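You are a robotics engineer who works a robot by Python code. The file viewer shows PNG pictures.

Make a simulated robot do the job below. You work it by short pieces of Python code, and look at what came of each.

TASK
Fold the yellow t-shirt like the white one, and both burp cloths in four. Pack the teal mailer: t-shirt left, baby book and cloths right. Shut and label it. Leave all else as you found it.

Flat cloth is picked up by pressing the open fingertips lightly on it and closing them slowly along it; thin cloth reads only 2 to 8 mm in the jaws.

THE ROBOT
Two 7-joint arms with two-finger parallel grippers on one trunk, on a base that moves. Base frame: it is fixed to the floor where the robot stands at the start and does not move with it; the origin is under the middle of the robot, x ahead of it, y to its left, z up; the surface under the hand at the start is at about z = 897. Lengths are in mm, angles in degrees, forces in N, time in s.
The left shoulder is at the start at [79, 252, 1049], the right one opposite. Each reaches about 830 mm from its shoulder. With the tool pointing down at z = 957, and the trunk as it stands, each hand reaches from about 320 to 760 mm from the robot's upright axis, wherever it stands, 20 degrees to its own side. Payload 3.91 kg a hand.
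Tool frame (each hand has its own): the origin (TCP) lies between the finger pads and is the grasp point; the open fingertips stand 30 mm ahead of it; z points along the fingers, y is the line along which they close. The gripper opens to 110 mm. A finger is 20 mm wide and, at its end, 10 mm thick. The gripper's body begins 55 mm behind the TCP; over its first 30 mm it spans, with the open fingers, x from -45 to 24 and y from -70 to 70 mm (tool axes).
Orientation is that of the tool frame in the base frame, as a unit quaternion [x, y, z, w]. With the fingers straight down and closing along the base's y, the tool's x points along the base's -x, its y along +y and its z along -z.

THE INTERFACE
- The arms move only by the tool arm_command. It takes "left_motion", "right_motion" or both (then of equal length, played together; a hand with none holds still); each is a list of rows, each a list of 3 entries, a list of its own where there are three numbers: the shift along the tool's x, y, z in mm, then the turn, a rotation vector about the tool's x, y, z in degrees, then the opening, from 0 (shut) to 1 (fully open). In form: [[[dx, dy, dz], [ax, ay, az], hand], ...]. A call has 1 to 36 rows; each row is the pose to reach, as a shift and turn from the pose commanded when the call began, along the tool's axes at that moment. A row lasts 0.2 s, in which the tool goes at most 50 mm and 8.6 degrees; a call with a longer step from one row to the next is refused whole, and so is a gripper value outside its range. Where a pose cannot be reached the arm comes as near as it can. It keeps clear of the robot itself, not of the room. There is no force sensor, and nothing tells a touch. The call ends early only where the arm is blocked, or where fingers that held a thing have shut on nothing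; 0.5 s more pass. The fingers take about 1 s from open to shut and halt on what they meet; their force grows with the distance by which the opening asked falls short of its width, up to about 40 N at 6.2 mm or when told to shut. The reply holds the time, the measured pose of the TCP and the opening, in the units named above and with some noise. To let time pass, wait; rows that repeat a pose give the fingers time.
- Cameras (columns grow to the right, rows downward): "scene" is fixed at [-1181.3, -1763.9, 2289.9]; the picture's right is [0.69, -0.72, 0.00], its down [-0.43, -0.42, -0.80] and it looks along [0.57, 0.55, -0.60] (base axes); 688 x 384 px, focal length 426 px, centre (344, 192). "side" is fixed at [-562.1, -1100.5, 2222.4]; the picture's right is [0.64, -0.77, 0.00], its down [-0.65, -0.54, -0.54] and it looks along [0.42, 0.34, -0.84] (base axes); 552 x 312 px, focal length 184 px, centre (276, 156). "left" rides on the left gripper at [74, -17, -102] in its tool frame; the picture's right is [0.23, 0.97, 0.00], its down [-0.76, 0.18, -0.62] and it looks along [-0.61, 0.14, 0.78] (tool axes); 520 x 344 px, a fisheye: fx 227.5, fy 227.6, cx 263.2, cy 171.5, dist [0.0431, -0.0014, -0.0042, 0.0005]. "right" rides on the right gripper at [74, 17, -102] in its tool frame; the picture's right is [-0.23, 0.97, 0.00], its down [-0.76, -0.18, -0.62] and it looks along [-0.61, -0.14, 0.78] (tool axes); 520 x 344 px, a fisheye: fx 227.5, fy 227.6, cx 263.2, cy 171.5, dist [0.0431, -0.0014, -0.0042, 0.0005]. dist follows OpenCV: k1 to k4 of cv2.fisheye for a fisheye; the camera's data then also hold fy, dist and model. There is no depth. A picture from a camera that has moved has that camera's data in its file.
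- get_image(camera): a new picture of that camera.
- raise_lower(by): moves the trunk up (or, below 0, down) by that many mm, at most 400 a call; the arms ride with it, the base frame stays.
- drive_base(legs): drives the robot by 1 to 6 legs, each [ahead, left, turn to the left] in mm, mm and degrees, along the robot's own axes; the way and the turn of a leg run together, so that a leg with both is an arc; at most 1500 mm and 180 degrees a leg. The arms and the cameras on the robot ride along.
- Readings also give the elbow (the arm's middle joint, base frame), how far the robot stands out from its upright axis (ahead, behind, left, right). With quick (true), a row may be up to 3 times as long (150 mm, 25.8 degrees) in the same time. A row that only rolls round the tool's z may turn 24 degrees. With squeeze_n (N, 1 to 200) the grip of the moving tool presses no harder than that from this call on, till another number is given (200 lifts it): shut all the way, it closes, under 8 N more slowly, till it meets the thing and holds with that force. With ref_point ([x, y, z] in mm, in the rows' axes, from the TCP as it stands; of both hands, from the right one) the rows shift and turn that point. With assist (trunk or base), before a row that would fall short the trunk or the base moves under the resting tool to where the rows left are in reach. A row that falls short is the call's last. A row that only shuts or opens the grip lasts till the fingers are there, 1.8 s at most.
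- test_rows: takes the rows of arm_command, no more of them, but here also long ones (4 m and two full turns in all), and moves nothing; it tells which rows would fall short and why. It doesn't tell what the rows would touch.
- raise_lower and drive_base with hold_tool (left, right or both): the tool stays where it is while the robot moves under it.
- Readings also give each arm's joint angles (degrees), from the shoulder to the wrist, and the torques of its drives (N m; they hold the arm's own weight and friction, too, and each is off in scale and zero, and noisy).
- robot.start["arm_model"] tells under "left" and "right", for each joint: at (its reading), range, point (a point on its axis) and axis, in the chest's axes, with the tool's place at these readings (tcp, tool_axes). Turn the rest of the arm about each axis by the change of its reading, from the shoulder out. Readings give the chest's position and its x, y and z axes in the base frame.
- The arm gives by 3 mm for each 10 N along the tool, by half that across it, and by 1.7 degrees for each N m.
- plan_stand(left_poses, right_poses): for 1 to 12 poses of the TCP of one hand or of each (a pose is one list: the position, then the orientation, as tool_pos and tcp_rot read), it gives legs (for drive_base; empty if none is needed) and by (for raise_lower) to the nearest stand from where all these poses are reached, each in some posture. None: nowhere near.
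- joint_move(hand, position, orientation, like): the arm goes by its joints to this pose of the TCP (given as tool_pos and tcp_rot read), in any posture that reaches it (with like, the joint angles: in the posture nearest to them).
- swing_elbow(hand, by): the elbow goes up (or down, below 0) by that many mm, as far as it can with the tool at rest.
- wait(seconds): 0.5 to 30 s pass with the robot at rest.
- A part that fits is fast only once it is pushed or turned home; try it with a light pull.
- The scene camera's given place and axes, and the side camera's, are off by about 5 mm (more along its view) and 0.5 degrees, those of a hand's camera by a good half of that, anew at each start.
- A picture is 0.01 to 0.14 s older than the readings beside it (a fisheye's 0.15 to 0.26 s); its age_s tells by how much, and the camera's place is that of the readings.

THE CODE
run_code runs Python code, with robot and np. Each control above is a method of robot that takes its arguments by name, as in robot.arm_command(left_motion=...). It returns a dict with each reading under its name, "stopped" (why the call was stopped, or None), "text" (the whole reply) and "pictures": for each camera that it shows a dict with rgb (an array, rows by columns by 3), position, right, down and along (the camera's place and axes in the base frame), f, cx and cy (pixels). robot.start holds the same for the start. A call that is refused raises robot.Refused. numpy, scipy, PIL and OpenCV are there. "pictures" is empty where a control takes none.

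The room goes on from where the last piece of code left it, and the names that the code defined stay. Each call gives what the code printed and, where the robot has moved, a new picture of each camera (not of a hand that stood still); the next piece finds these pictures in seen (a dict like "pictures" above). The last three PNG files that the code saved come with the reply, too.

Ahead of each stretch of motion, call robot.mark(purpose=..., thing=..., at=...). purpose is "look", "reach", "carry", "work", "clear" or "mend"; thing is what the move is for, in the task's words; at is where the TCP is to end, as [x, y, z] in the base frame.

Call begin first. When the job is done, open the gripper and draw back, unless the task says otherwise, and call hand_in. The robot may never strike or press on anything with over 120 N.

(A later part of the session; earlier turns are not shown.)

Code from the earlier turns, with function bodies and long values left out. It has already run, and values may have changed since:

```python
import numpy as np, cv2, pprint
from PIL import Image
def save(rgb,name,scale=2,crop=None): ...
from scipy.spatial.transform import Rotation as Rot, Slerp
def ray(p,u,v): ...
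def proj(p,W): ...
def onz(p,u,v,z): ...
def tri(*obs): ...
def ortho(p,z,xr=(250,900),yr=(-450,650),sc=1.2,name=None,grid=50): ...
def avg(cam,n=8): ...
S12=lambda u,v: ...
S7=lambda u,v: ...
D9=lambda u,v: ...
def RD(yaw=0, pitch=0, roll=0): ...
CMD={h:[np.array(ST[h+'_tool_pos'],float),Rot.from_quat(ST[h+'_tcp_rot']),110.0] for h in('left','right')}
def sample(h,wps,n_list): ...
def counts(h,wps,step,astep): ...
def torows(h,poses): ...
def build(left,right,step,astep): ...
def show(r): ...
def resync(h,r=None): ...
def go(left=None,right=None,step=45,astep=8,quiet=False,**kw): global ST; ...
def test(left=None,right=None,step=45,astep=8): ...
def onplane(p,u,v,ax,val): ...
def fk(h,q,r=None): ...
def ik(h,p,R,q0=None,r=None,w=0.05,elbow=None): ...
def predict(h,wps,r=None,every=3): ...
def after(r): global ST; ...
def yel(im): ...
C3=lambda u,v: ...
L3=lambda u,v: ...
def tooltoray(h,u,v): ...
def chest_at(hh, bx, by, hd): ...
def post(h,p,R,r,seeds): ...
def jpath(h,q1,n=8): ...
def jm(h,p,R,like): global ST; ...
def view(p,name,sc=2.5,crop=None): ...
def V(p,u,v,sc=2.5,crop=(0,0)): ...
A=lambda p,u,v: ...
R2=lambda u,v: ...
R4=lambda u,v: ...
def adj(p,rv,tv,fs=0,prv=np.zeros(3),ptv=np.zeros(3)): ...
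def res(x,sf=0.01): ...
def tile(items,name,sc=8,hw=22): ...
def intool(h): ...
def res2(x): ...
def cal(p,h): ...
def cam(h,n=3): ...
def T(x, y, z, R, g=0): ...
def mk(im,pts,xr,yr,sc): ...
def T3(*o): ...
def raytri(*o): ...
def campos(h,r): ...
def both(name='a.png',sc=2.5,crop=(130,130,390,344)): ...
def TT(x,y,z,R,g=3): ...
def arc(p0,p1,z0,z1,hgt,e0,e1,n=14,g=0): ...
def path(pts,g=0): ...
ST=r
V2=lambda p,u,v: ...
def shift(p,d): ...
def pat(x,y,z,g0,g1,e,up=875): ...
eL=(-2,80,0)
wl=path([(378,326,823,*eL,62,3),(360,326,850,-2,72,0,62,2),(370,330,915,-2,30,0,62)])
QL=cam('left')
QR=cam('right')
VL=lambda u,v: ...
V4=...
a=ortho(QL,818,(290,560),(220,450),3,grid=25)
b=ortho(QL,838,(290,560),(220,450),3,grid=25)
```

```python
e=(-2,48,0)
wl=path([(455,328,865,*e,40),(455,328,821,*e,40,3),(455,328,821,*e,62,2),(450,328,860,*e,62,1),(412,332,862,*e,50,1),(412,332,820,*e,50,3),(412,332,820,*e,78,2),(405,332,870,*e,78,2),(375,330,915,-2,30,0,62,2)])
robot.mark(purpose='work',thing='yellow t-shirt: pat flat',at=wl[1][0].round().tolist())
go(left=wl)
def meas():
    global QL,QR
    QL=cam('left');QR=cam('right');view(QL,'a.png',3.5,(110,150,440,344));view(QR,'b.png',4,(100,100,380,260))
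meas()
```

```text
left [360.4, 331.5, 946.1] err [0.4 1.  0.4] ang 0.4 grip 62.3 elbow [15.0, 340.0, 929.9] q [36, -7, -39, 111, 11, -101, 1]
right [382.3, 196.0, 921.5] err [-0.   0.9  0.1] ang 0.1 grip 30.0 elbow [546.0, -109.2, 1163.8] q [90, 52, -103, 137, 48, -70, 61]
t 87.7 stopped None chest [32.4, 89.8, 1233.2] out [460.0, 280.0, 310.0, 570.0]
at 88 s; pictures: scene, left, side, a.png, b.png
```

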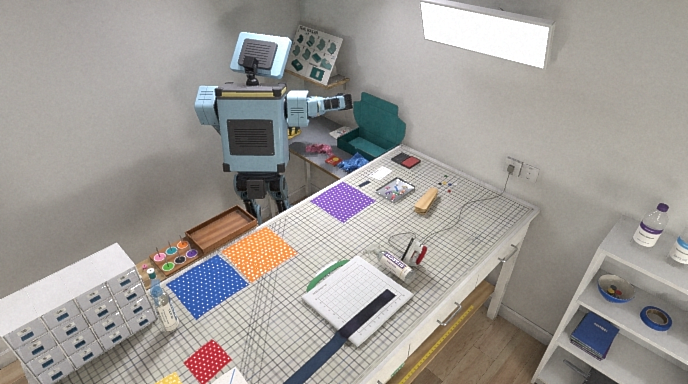

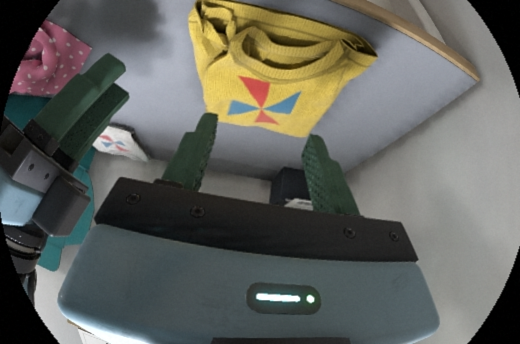

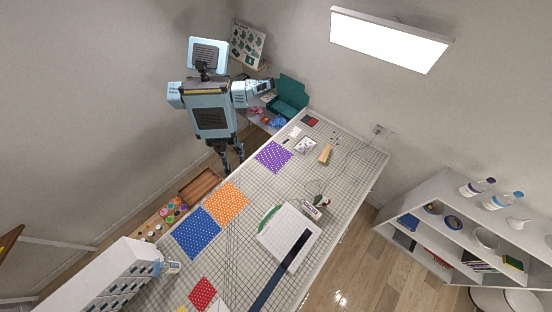

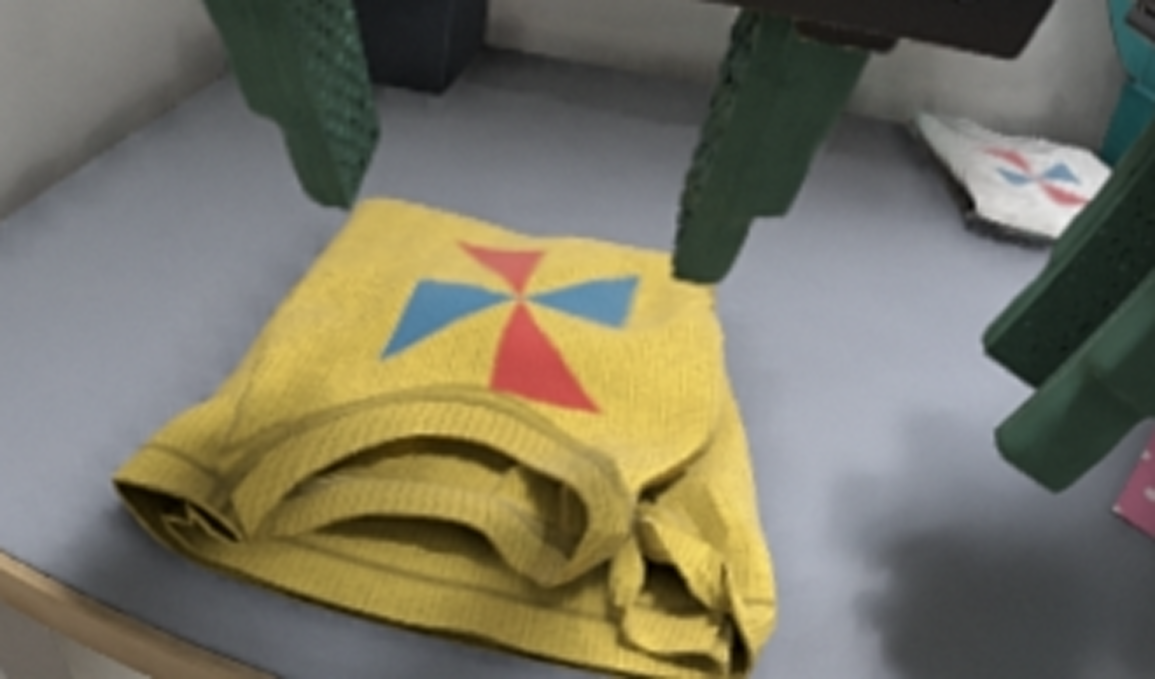

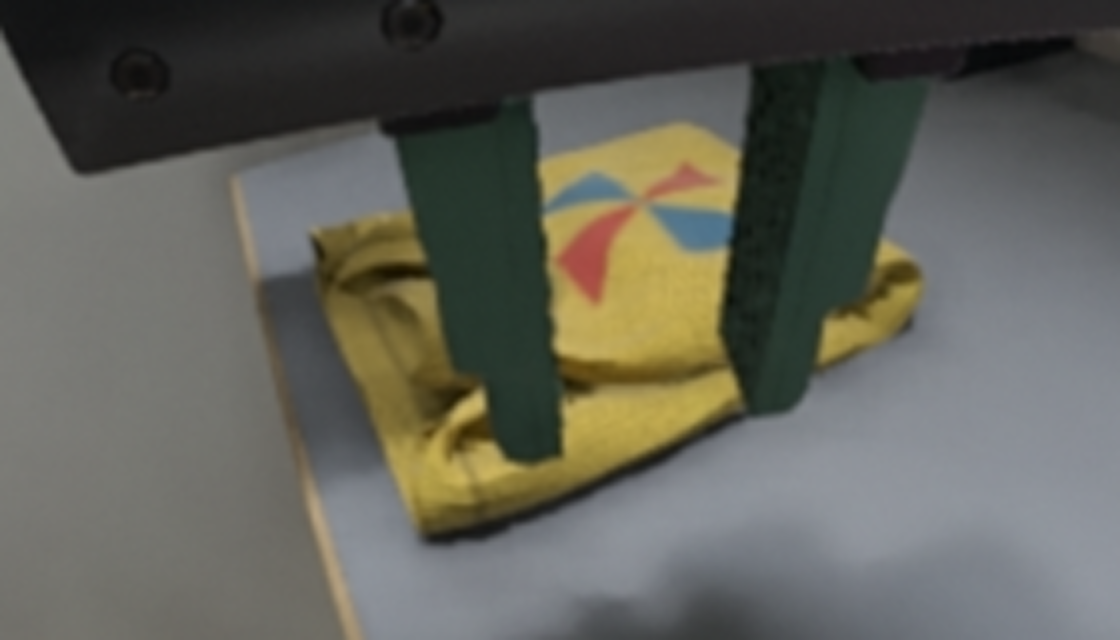

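```python
QRs=shift(QR,(-10,0,-9))
for nm,a,b in [('pin',(638,203),(519,298)),('red',(599,307),(602,412)),('far red',(724,183),(546,250)),('far red2',(686,161),(458,241)),('blue',(597,171),(419,282)),('foldL',(680,122),(368,198))]:
    print(' ',nm,tri(V4(*a),VL(*b)))
ortho(QL,832,(290,560),(220,450),3,grid=25,name='c.png');
```

```text
pin (array([440.7, 331.6, 846.8]), [0.3, 0.3])
  red (array([410.4, 300.8, 834.9]), [0.4, 0.4])
  far red (array([470.3, 327. , 846.9]), [0.6, 0.6])
  far red2 (array([474. , 358.5, 841.7]), [1.3, 1.3])
  blue (array([441.3, 364. , 845.1]), [0.9, 0.9])
  foldL (array([495.4, 399.4, 838.2]), [1.5, 1.5])
at 88 s; pictures: c.png
```

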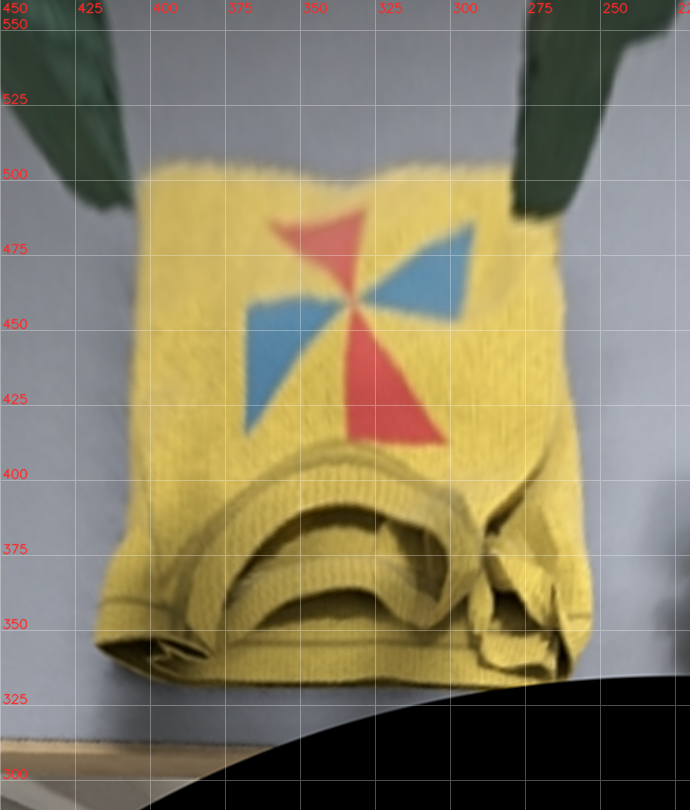

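```python
def leg_to(x,y,hd):
    bx,by,bh=ST['robot x, y, heading']; th=np.radians(hd-bh); m=np.radians(bh)+th/2
    d=Rot.from_euler('z',-m).apply([x-bx,y-by,0])[:2]/np.sinc(th/2/np.pi)
    return [float(d[0]),float(d[1]),float(hd-bh)]
robot.mark(purpose='reach',thing='pink burp cloth',at=[430,10,946])
after(robot.drive_base(legs=[leg_to(18,55,0)]))
QL=cam('left');QR=cam('right');view(QL,'a.png',2.5);view(QR,'b.png',2.5)
```

```text
left [433.5, 17.8, 945.5] err [0. 0. 0.] ang 0.0 grip 62.3 elbow [182.1, 253.9, 930.1] q [36, -7, -39, 111, 11, -101, 1]
right [360.0, -97.6, 921.6] err [0. 0. 0.] ang 0.0 grip 30.0 elbow [277.9, -434.0, 1163.9] q [90, 52, -103, 137, 48, -70, 61]
t 90.2 stopped None chest [28.2, 56.4, 1233.1] out [460.0, 280.0, 310.0, 570.0]
[[0.9662, 0.0233, -0.2569], [-0.0241, 0.9997, 0.0001], [0.2568, 0.0061, 0.9664]] [-482.0, 33.0] [18.3, 57.8, 1.3]
at 90 s; pictures: scene, right, left, side, a.png, b.png
```

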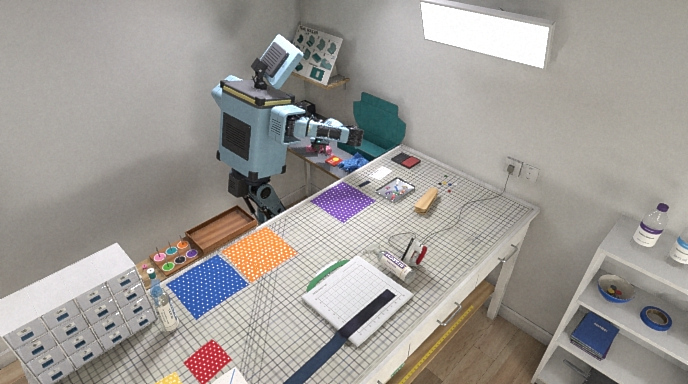

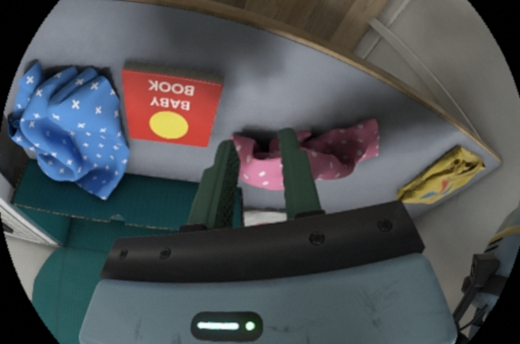

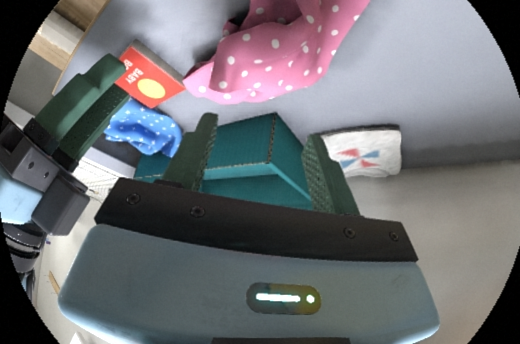

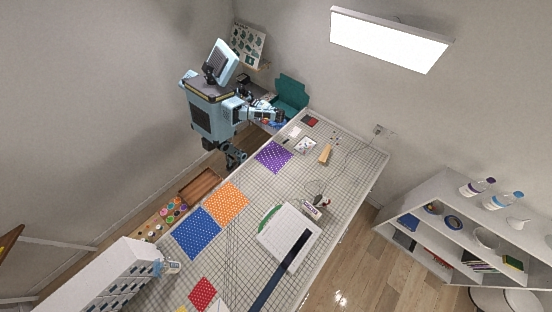

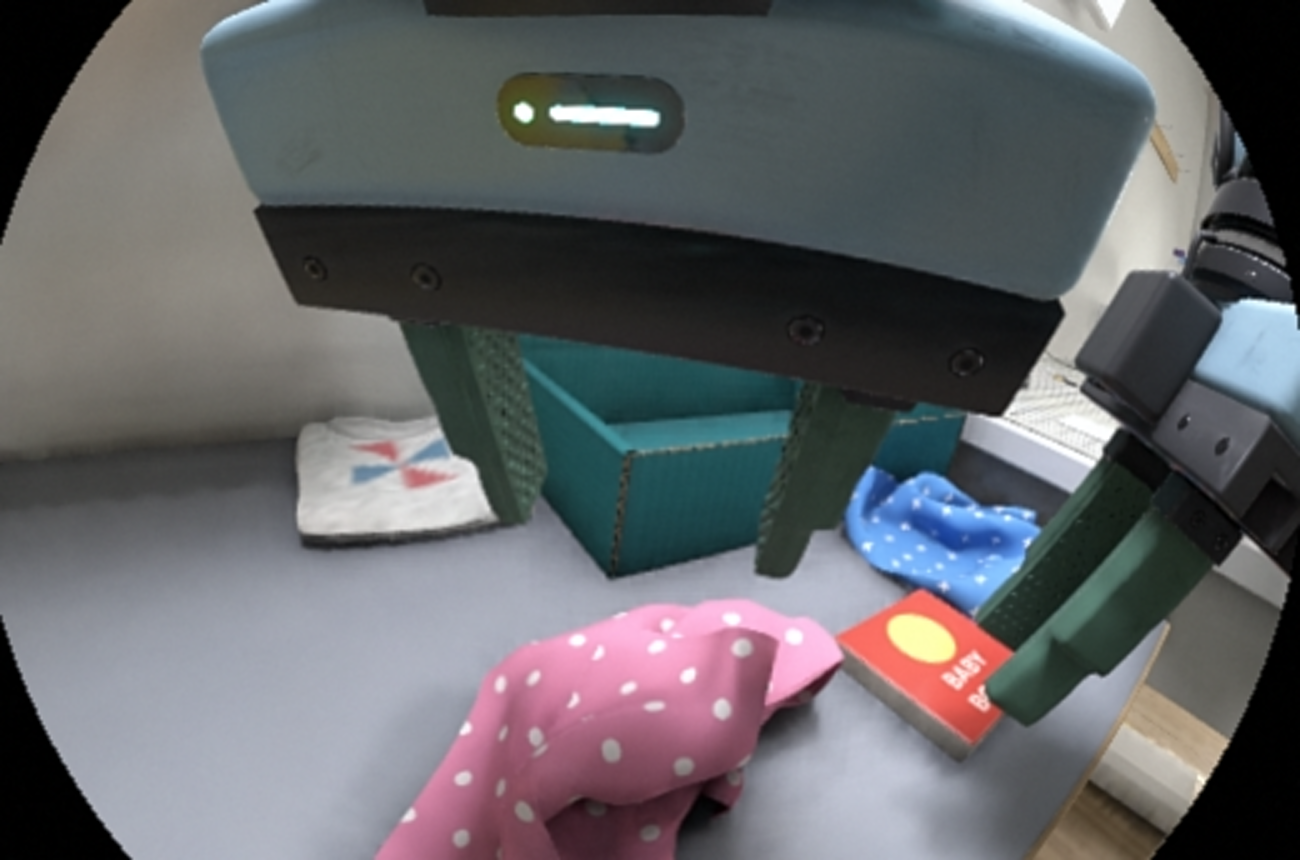

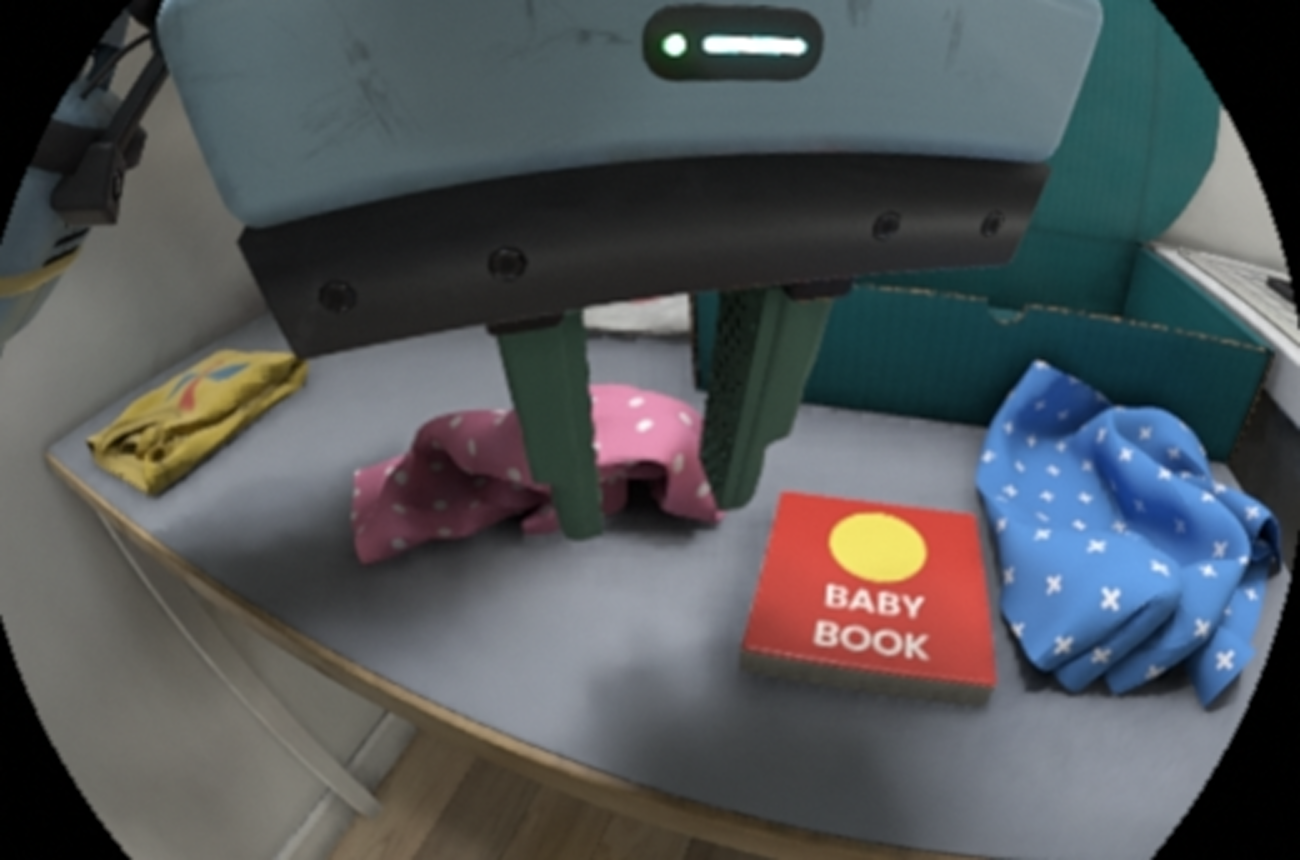

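```python
robot.mark(purpose='reach',thing='pink burp cloth corner',at=[400,100,935])
go(left=[((400,100,935),RD(-15,14),30)])
QL=cam('left');view(QL,'a.png',3.5,(150,130,480,344))
ortho(QL,825,(320,560),(-130,170),3.5,grid=25,name='c.png');print(QL['position'])
```

```text
left [399.9, 99.6, 935.2] err [-0.1 -0.4  0.2] ang 0.2 grip 30.2 elbow [245.0, 356.0, 968.0] q [50, 12, -53, 117, 29, -115, 49]
right [359.7, -98.0, 921.4] err [-0.3 -0.4 -0.2] ang 0.0 grip 30.0 elbow [277.9, -434.0, 1163.9] q [90, 52, -103, 137, 48, -70, 61]
t 91.6 stopped None chest [27.7, 56.2, 1233.1] out [420.0, 280.0, 370.0, 570.0]
[ 302.02833962  107.93062657 1018.22176722]
at 92 s; pictures: scene, left, side, a.png, c.png
```

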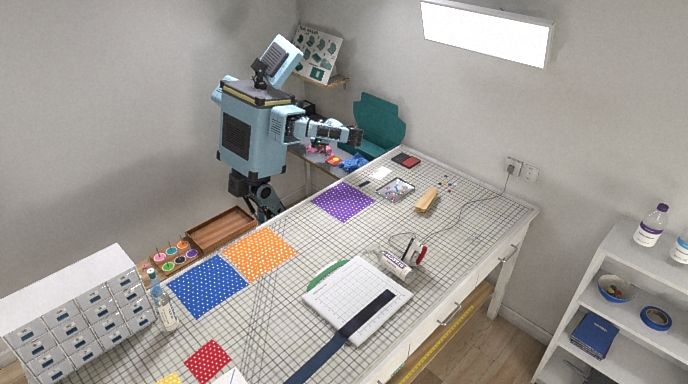

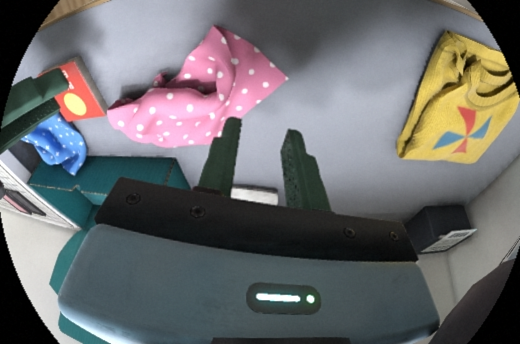

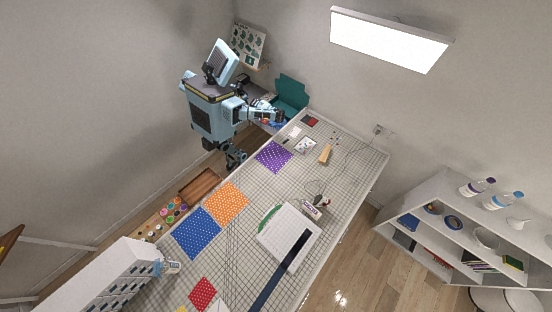

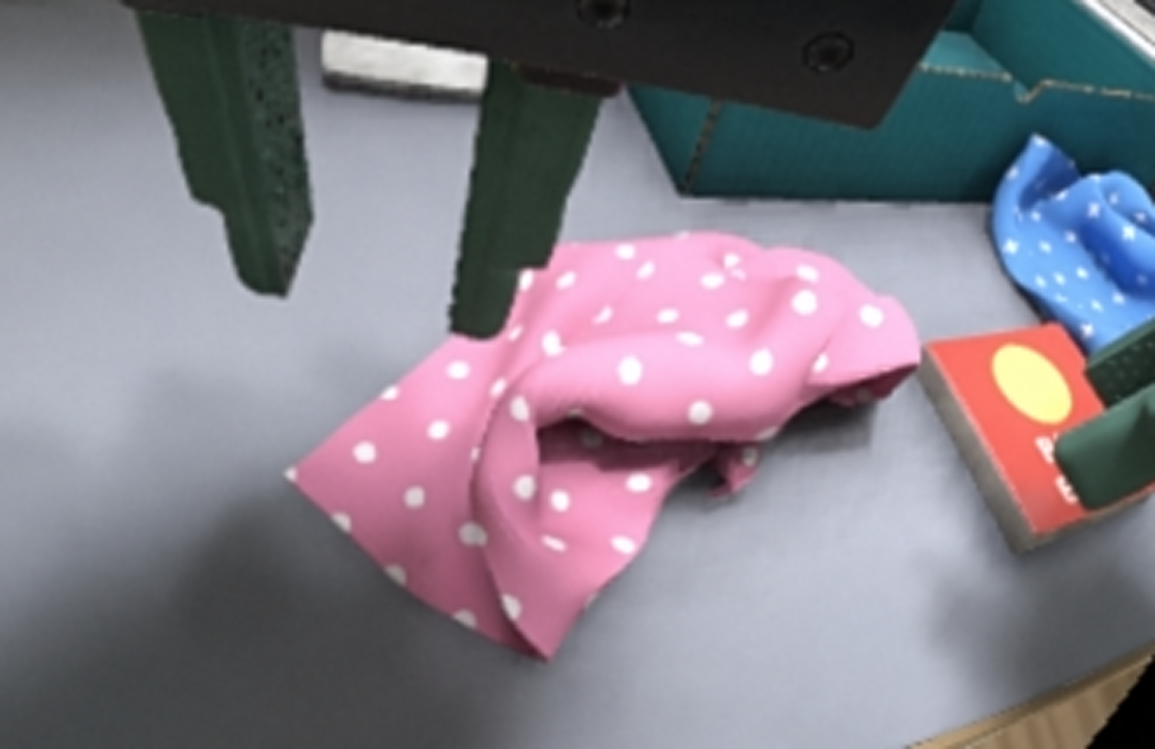

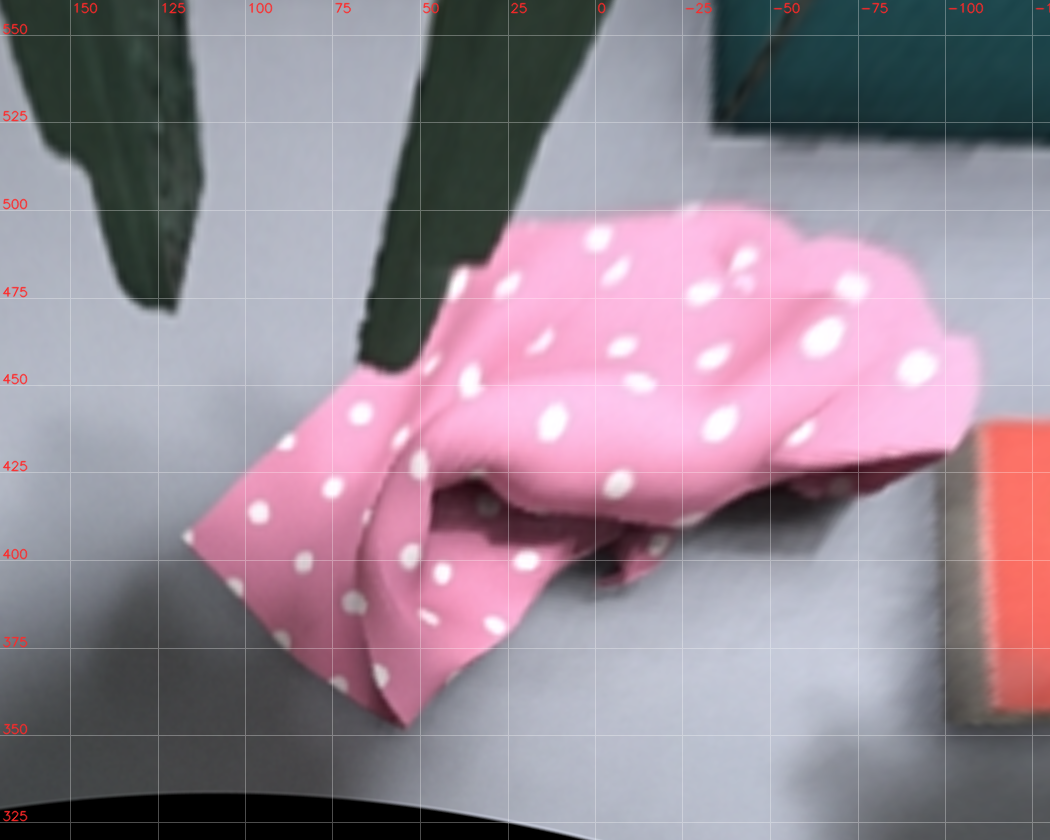

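```python
R=RD(0,12)
robot.mark(purpose='reach',thing='pink burp cloth corner',at=T(415,99,813,R).round().tolist())
go(left=[(T(415,99,835,R),R,28),(T(415,99,819,R),R,28,2),(T(415,99,813,R),R,28,2)])
view(cam('left'),'a.png',3,(150,130,400,320))
```

```text
left [408.7, 98.6, 849.2] err [-0.1 -0.4  4.9] ang 0.4 grip 27.2 elbow [222.2, 358.1, 951.9] q [45, 12, -57, 106, 23, -104, 60]
right [359.3, -97.8, 921.8] err [-0.7 -0.2  0.2] ang 0.0 grip 30.0 elbow [277.9, -434.0, 1163.9] q [90, 52, -103, 137, 48, -70, 61]
t 93.0 stopped None chest [27.1, 56.4, 1233.4] out [420.0, 280.0, 360.0, 570.0]
at 93 s; pictures: scene, left, side, a.png
```

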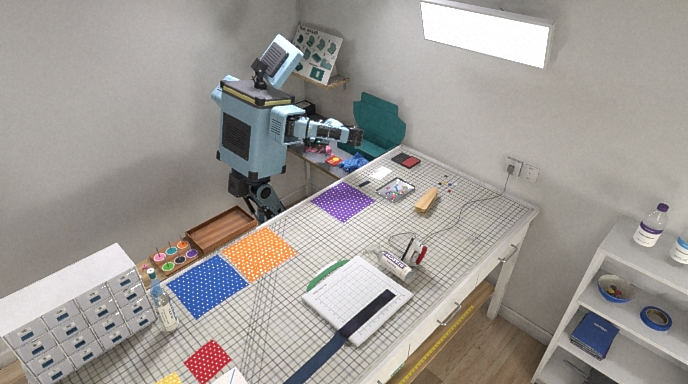

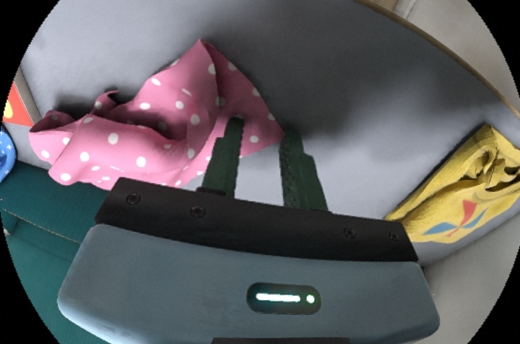

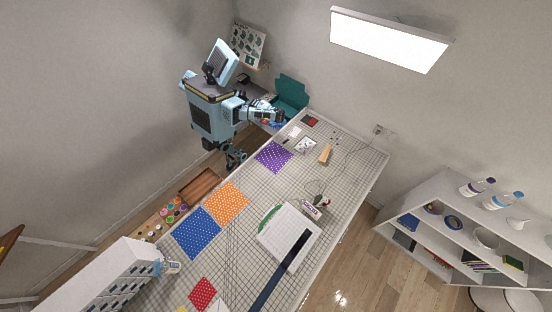

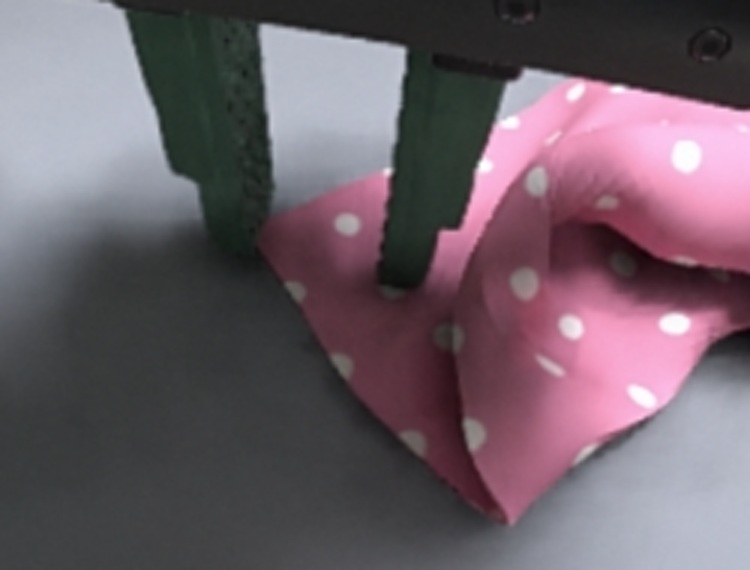

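```python
robot.mark(purpose='work',thing='pink burp cloth: pinch corner',at=T(415,99,814,R).round().tolist())
go(left=[(T(415,99,814,R),R,0,8)])
def tipat(x,y,z,*e): R=RD(*e); return (np.array([x,y,z],float)-R.apply([0,0,30]),R)
wl=[(*tipat(425,105,900,-8,22),0),(*tipat(450,100,1030,-25,42),0),(*tipat(470,90,1140,-35,58),0)]
wr=[(*tipat(370,-115,930,45,28),40),(*tipat(380,-130,960,55,42),40),(*tipat(385,-130,980,62,55),40)]
predict('left',wl,every=3);predict('right',wr,every=3);test(left=wl,right=wr)
```

```text
left [408.7, 97.9, 849.5] err [-0.1 -1.1  4.2] ang 0.4 grip 2.4 elbow [221.9, 358.1, 951.1] q [45, 12, -57, 106, 23, -104, 60]
right [359.4, -98.0, 921.7] err [-0.6 -0.4  0.1] ang 0.0 grip 30.0 elbow [277.9, -434.0, 1163.9] q [90, 52, -103, 137, 48, -70, 61]
t 96.4 stopped None chest [27.6, 56.1, 1233.2] out [420.0, 280.0, 360.0, 570.0]
0 [411. 103. 887.] err 0.0 0.0 [48, 14, -58, 112, 23, -107, 58] elbow [231. 368. 960.] wrist [ 356.  107. 1068.]
3 [423. 108. 990.] err 0.0 0.0 [55, 18, -55, 127, 24, -107, 51] elbow [259. 392. 990.] wrist [ 327.  138. 1151.]
6 [ 438.  107. 1087.] err 0.0 0.0 [61, 21, -49, 134, 29, -100, 42] elbow [ 283.  412. 1022.] wrist [ 315.  174. 1216.]
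8 [ 449.  105. 1156.] err 0.0 0.0 [65, 22, -43, 135, 34, -93, 37] elbow [ 297.  419. 1044.] wrist [ 317.  197. 1257.]
0 [ 360. -111.  939.] err 0.0 0.0 [92, 58, -103, 140, 48, -64, 53] elbow [ 253. -458. 1178.] wrist [ 301. -160. 1113.]
3 [ 366. -139.  974.] err 0.0 0.0 [95, 74, -104, 142, 52, -44, 29] elbow [ 176. -505. 1200.] wrist [ 295. -230. 1125.]
6 [ 373. -152.  997.] err 0.1 0.0 [95, 84, -108, 137, 78, -18, -11] elbow [ 124. -521. 1208.] wrist [ 300. -289. 1106.]
9 rows: every row is in reach
at 96 s; pictures: scene, left, side
```

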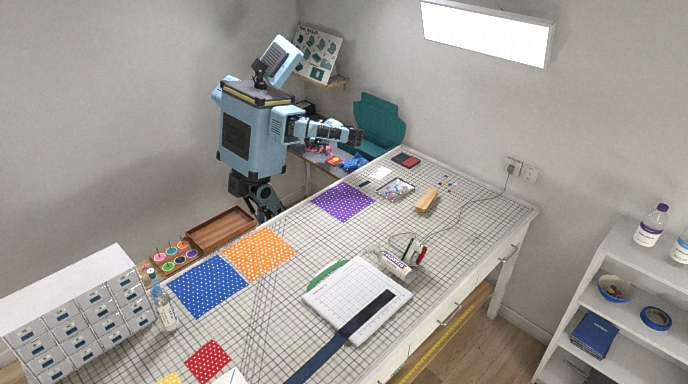

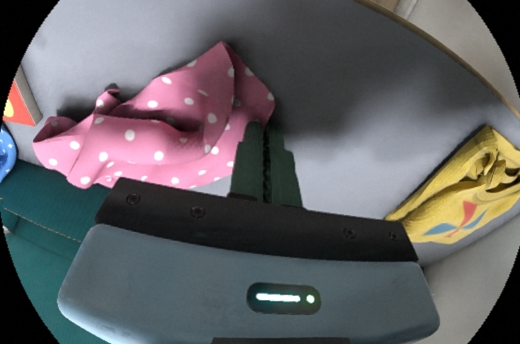

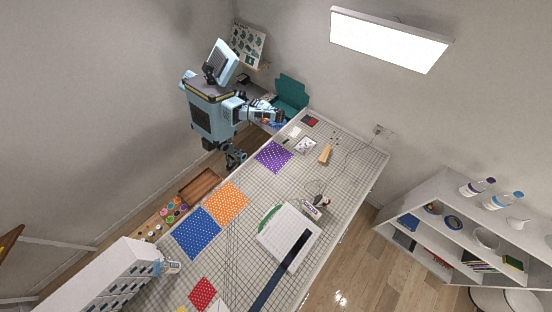

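```python
robot.mark(purpose='work',thing='pink burp cloth: shake out by a corner',at=wl[-1][0].round().tolist())
r=robot.swing_elbow(hand='right',by=-120);ST=r
go(left=wl,right=wr)
QL=cam('left');QR=cam('right');view(QL,'a.png',2);view(QR,'b.png',2.5)
PS4=avg('scene',4);PD4=avg('side',4)
Image.fromarray(np.hstack([cv2.resize(PS4['rgb'][80:180,280:360],None,fx=8,fy=8,interpolation=cv2.INTER_CUBIC),cv2.resize(PD4['rgb'][65:145,225:295],None,fx=10,fy=10,interpolation=cv2.INTER_CUBIC)])).save('c.png')
```

```text
left [449.0, 104.1, 1156.9] err [-0.2 -0.5  1. ] ang 0.3 grip 2.2 elbow [298.1, 421.1, 1045.0] q [66, 22, -43, 136, 34, -93, 37]
right [372.6, -152.4, 997.1] err [-0.9 -0.7 -0.1] ang 0.2 grip 39.9 elbow [108.0, -521.0, 1176.9] q [41, 83, -51, 137, 81, -24, -16]
t 100.4 stopped None chest [28.3, 56.2, 1232.6] out [460.0, 280.0, 430.0, 650.0]
at 103 s; pictures: scene, right, left, side, a.png, b.png, c.png
```

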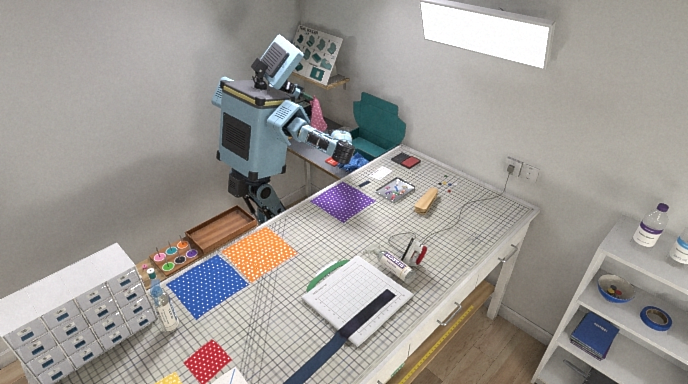

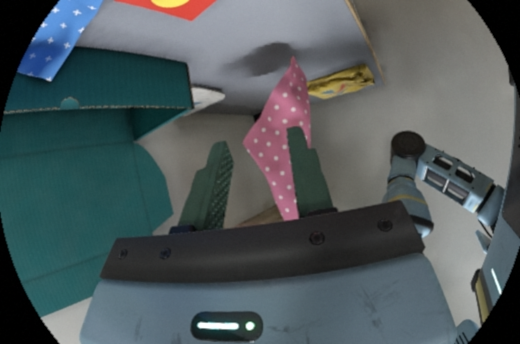

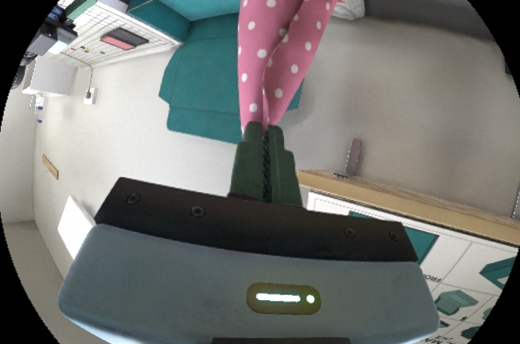

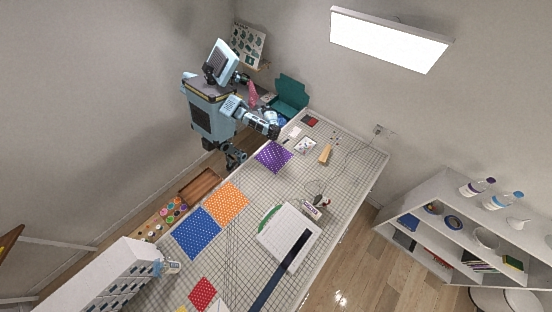

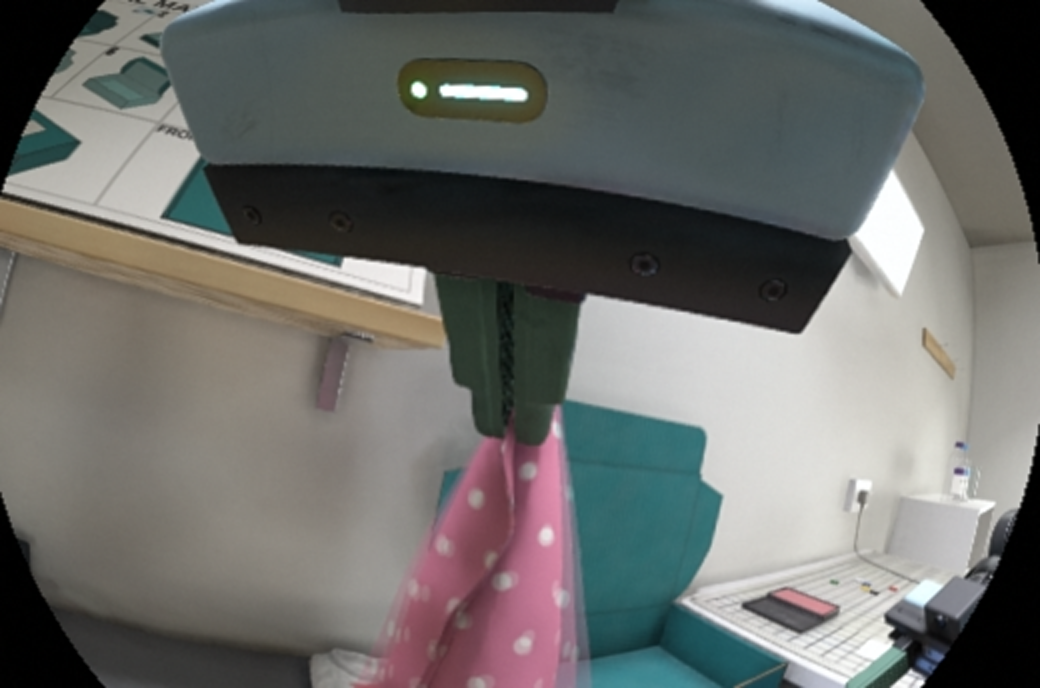

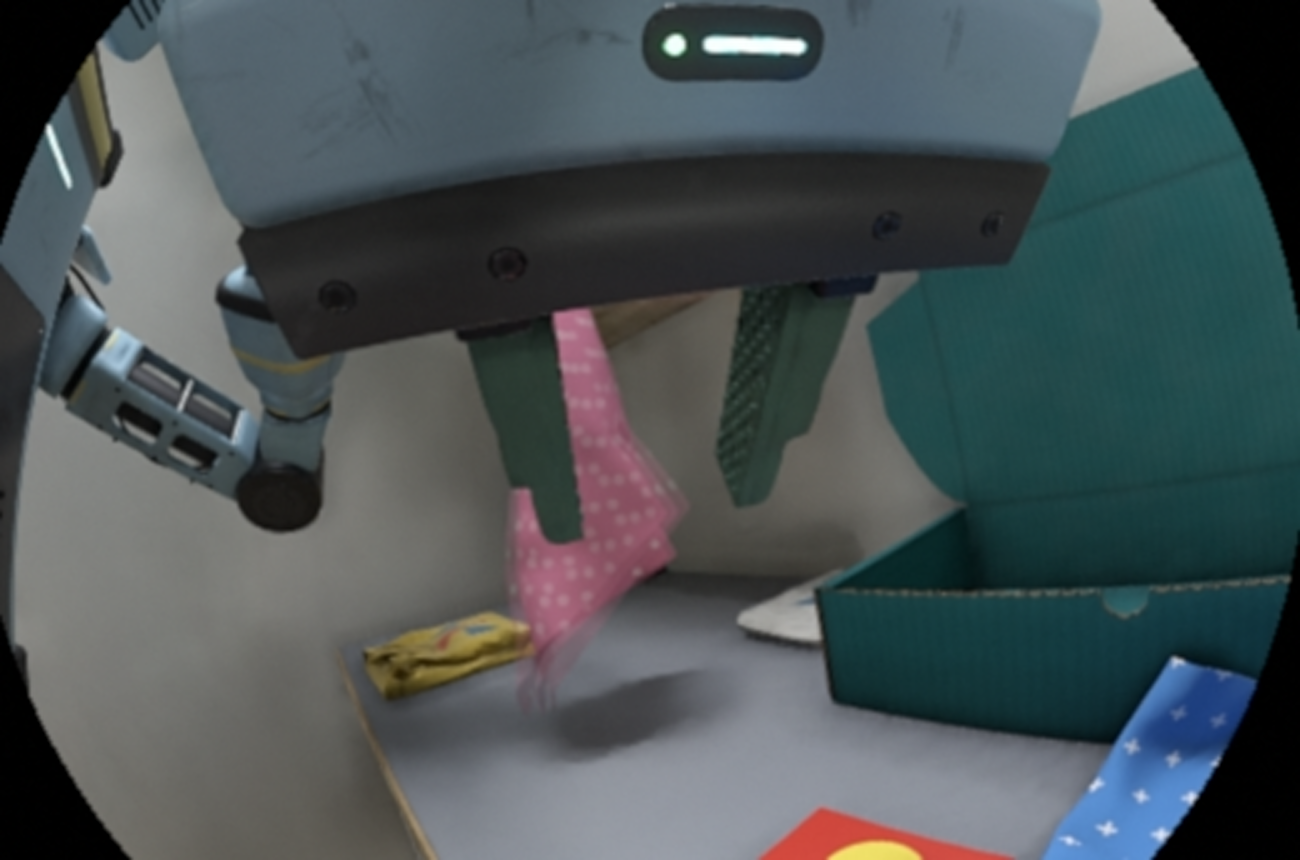

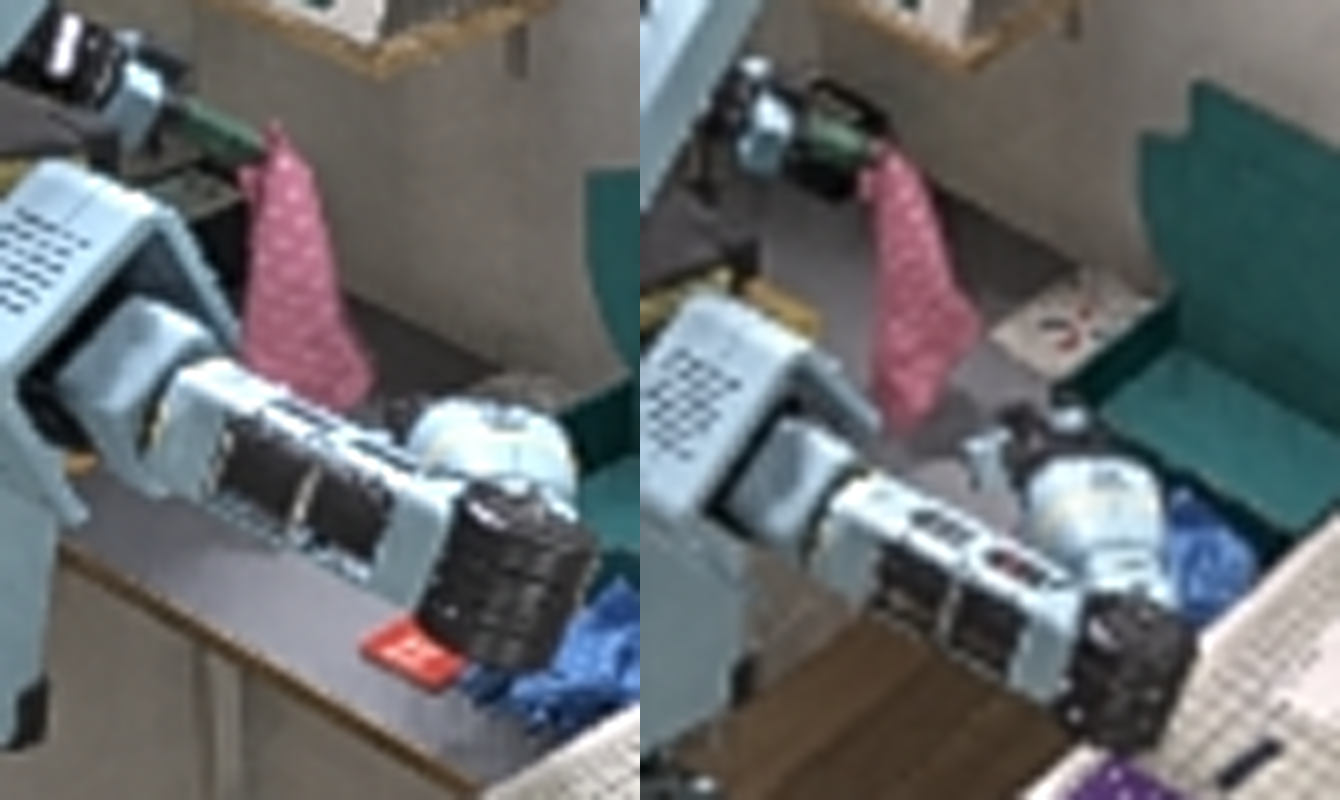

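```python
QL=cam('left',1);QR=cam('right',1);view(QL,'a.png',4,(150,180,350,344));view(QR,'b.png',5,(160,110,340,310))
PS4=avg('scene',1);PD4=avg('side',1)
Image.fromarray(np.hstack([cv2.resize(PS4['rgb'][80:180,280:360],None,fx=8,fy=8,interpolation=cv2.INTER_CUBIC),cv2.resize(PD4['rgb'][65:145,225:295],None,fx=10,fy=10,interpolation=cv2.INTER_CUBIC)])).save('c.png');print(QR['position'])
```

```text
[ 296.29981636 -252.54908007  989.17534393]
at 106 s; pictures: a.png, b.png, c.png
```

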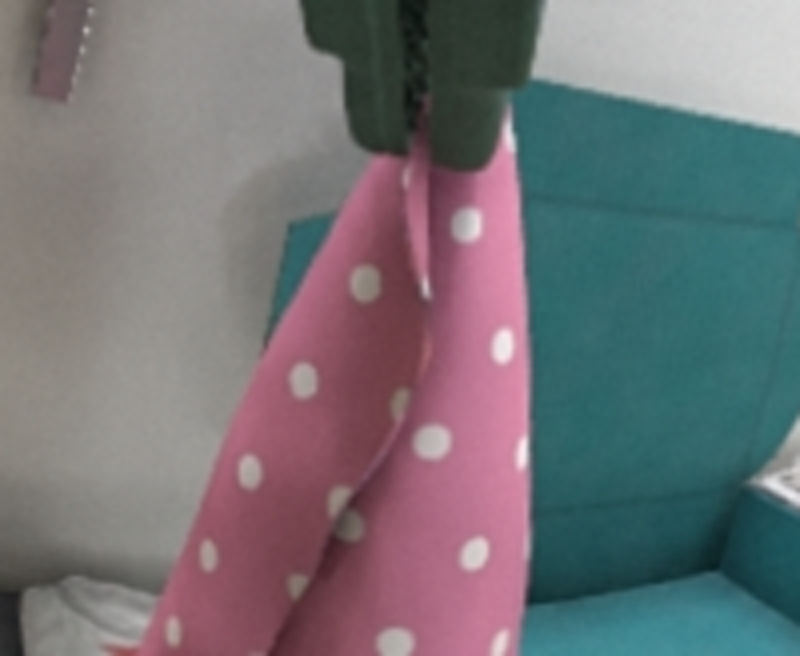

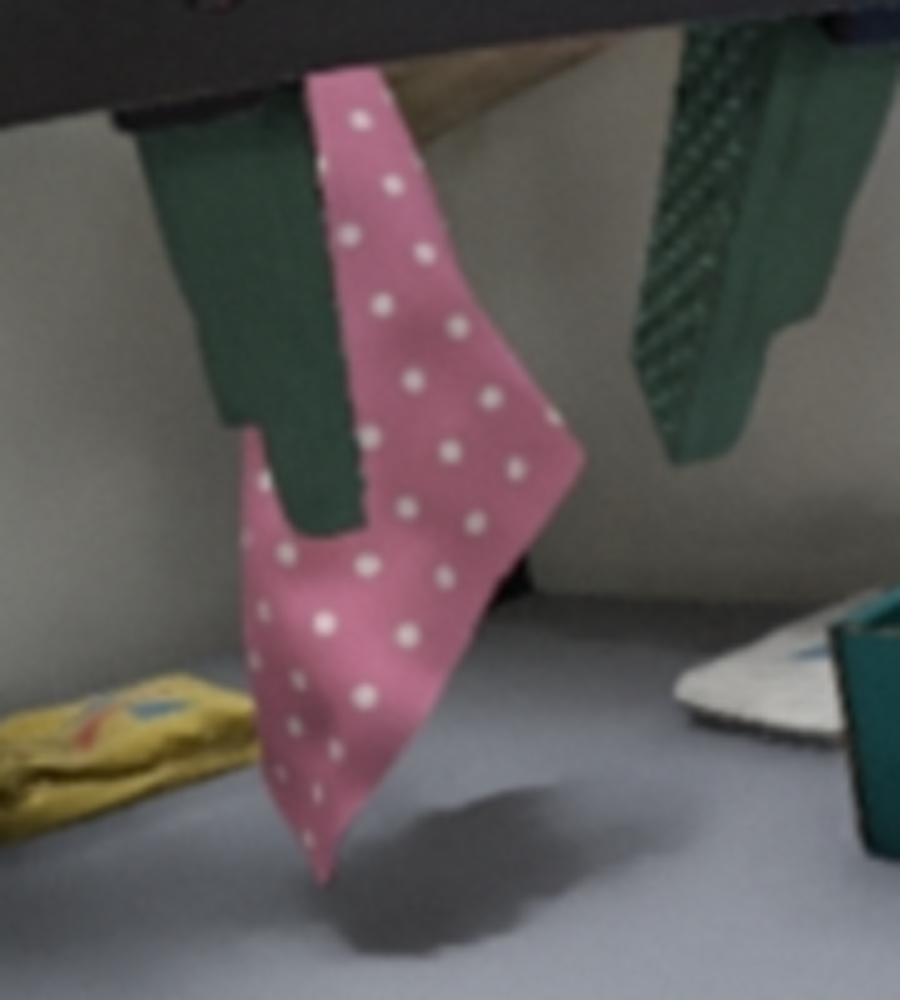

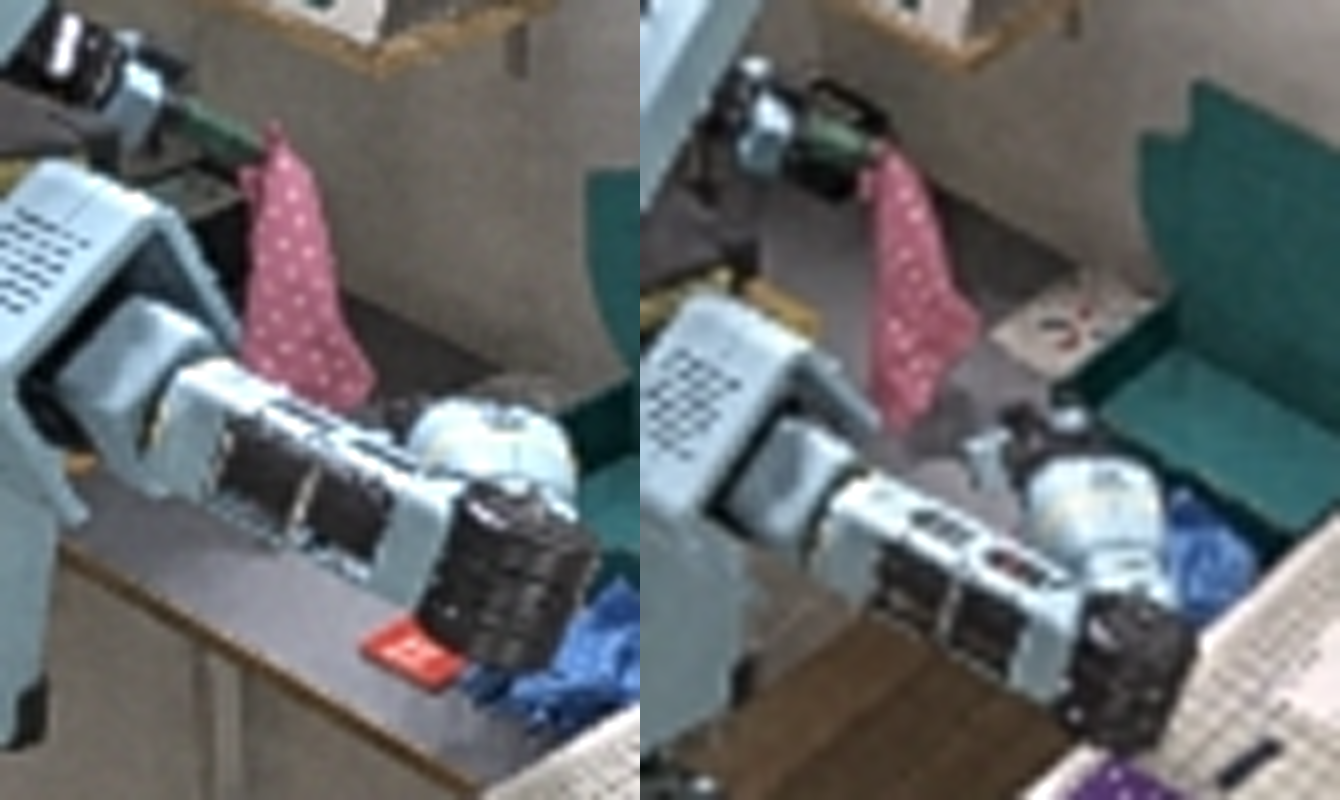

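```python
S8=lambda u,v:(PS4,280+(u+.5)/8-.5,80+(v+.5)/8-.5)
D10=lambda u,v:(PD4,225+(u-640+.5)/10-.5,65+(v+.5)/10-.5)
tipL=CMD['left'][0]+CMD['left'][1].apply([0,0,30])
print(proj(PS4,tipL),S8(268,152)[1:],proj(PD4,tipL),D10(880,150)[1:])
print(proj(PS4,[362,-203,828]),S8(432,685)[1:],proj(PS4,[362,-117,828]),S8(362,645)[1:])
oS=proj(PS4,tipL)-S8(268,152)[1:]; oD=proj(PD4,tipL)-D10(880,150)[1:]
def cs(o,off): return (o[0],o[1]+off[0],o[2]+off[1])
QRs=shift(QR,(-3,0,-8)); V5=lambda u,v:V(QRs,u,v,5,(160,110))
print('B',tri(V5(585,458),cs(S8(378,380),oS),cs(D10(983,325),oD)))
print('C',tri(V5(325,886),cs(D10(897,438),oD)))
```

```text
[313.58574095  99.87646142] (313.0625, 98.5625) [248.49204368  79.48481372] (248.55, 79.55)
[335.22410469 166.37471202] (333.5625, 165.1875) [325.52532778 161.10476455] (324.8125, 160.1875)
B (array([513.7,  15.3, 948.1]), [4.1, 2.6, 2.8])
C (array([425.9,  73.5, 823.8]), [4.0, 4.0])
at 106 s; pictures: none, as the robot has not moved
```

```python
wl=[(*tipat(440,135,1145,-78,55),0,9)]
wr=[(*tipat(422,-55,975,88,58),50,9)]
predict('left',wl,every=9);predict('right',wr,every=9);test(left=wl,right=wr)
robot.mark(purpose='reach',thing='pink burp cloth second corner',at=wr[-1][0].round().tolist())
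go(left=wl,right=wr)
```

```text
0 [ 448.  111. 1157.] err 0.0 0.0 [65, 24, -41, 135, 40, -89, 33] elbow [ 292.  435. 1045.] wrist [ 324.  213. 1258.]
8 [ 435.  159. 1162.] err 0.0 0.0 [63, 34, -27, 122, 88, -82, -13] elbow [ 267.  489. 1058.] wrist [ 402.  311. 1271.]
0 [ 379. -144.  997.] err 0.0 0.0 [43, 80, -51, 135, 85, -27, -21] elbow [ 117. -517. 1163.] wrist [ 313. -285. 1105.]
8 [421. -80. 991.] err 0.0 0.0 [53, 57, -51, 116, 106, -51, -52] elbow [ 197. -460. 1082.] wrist [ 416. -241. 1092.]
9 rows: every row is in reach
left [434.6, 159.2, 1162.7] err [-0.3  0.2  0.5] ang 0.1 grip 2.2 elbow [266.1, 494.9, 1064.0] q [64, 35, -28, 122, 88, -80, -13]
right [420.8, -80.5, 990.8] err [-0.3 -0.1 -0.1] ang 0.4 grip 48.9 elbow [196.9, -459.0, 1080.0] q [52, 57, -50, 116, 106, -52, -52]
t 108.7 stopped None chest [28.3, 56.4, 1232.7] out [470.0, 280.0, 510.0, 600.0]
at 109 s; pictures: scene, right, left, side
```

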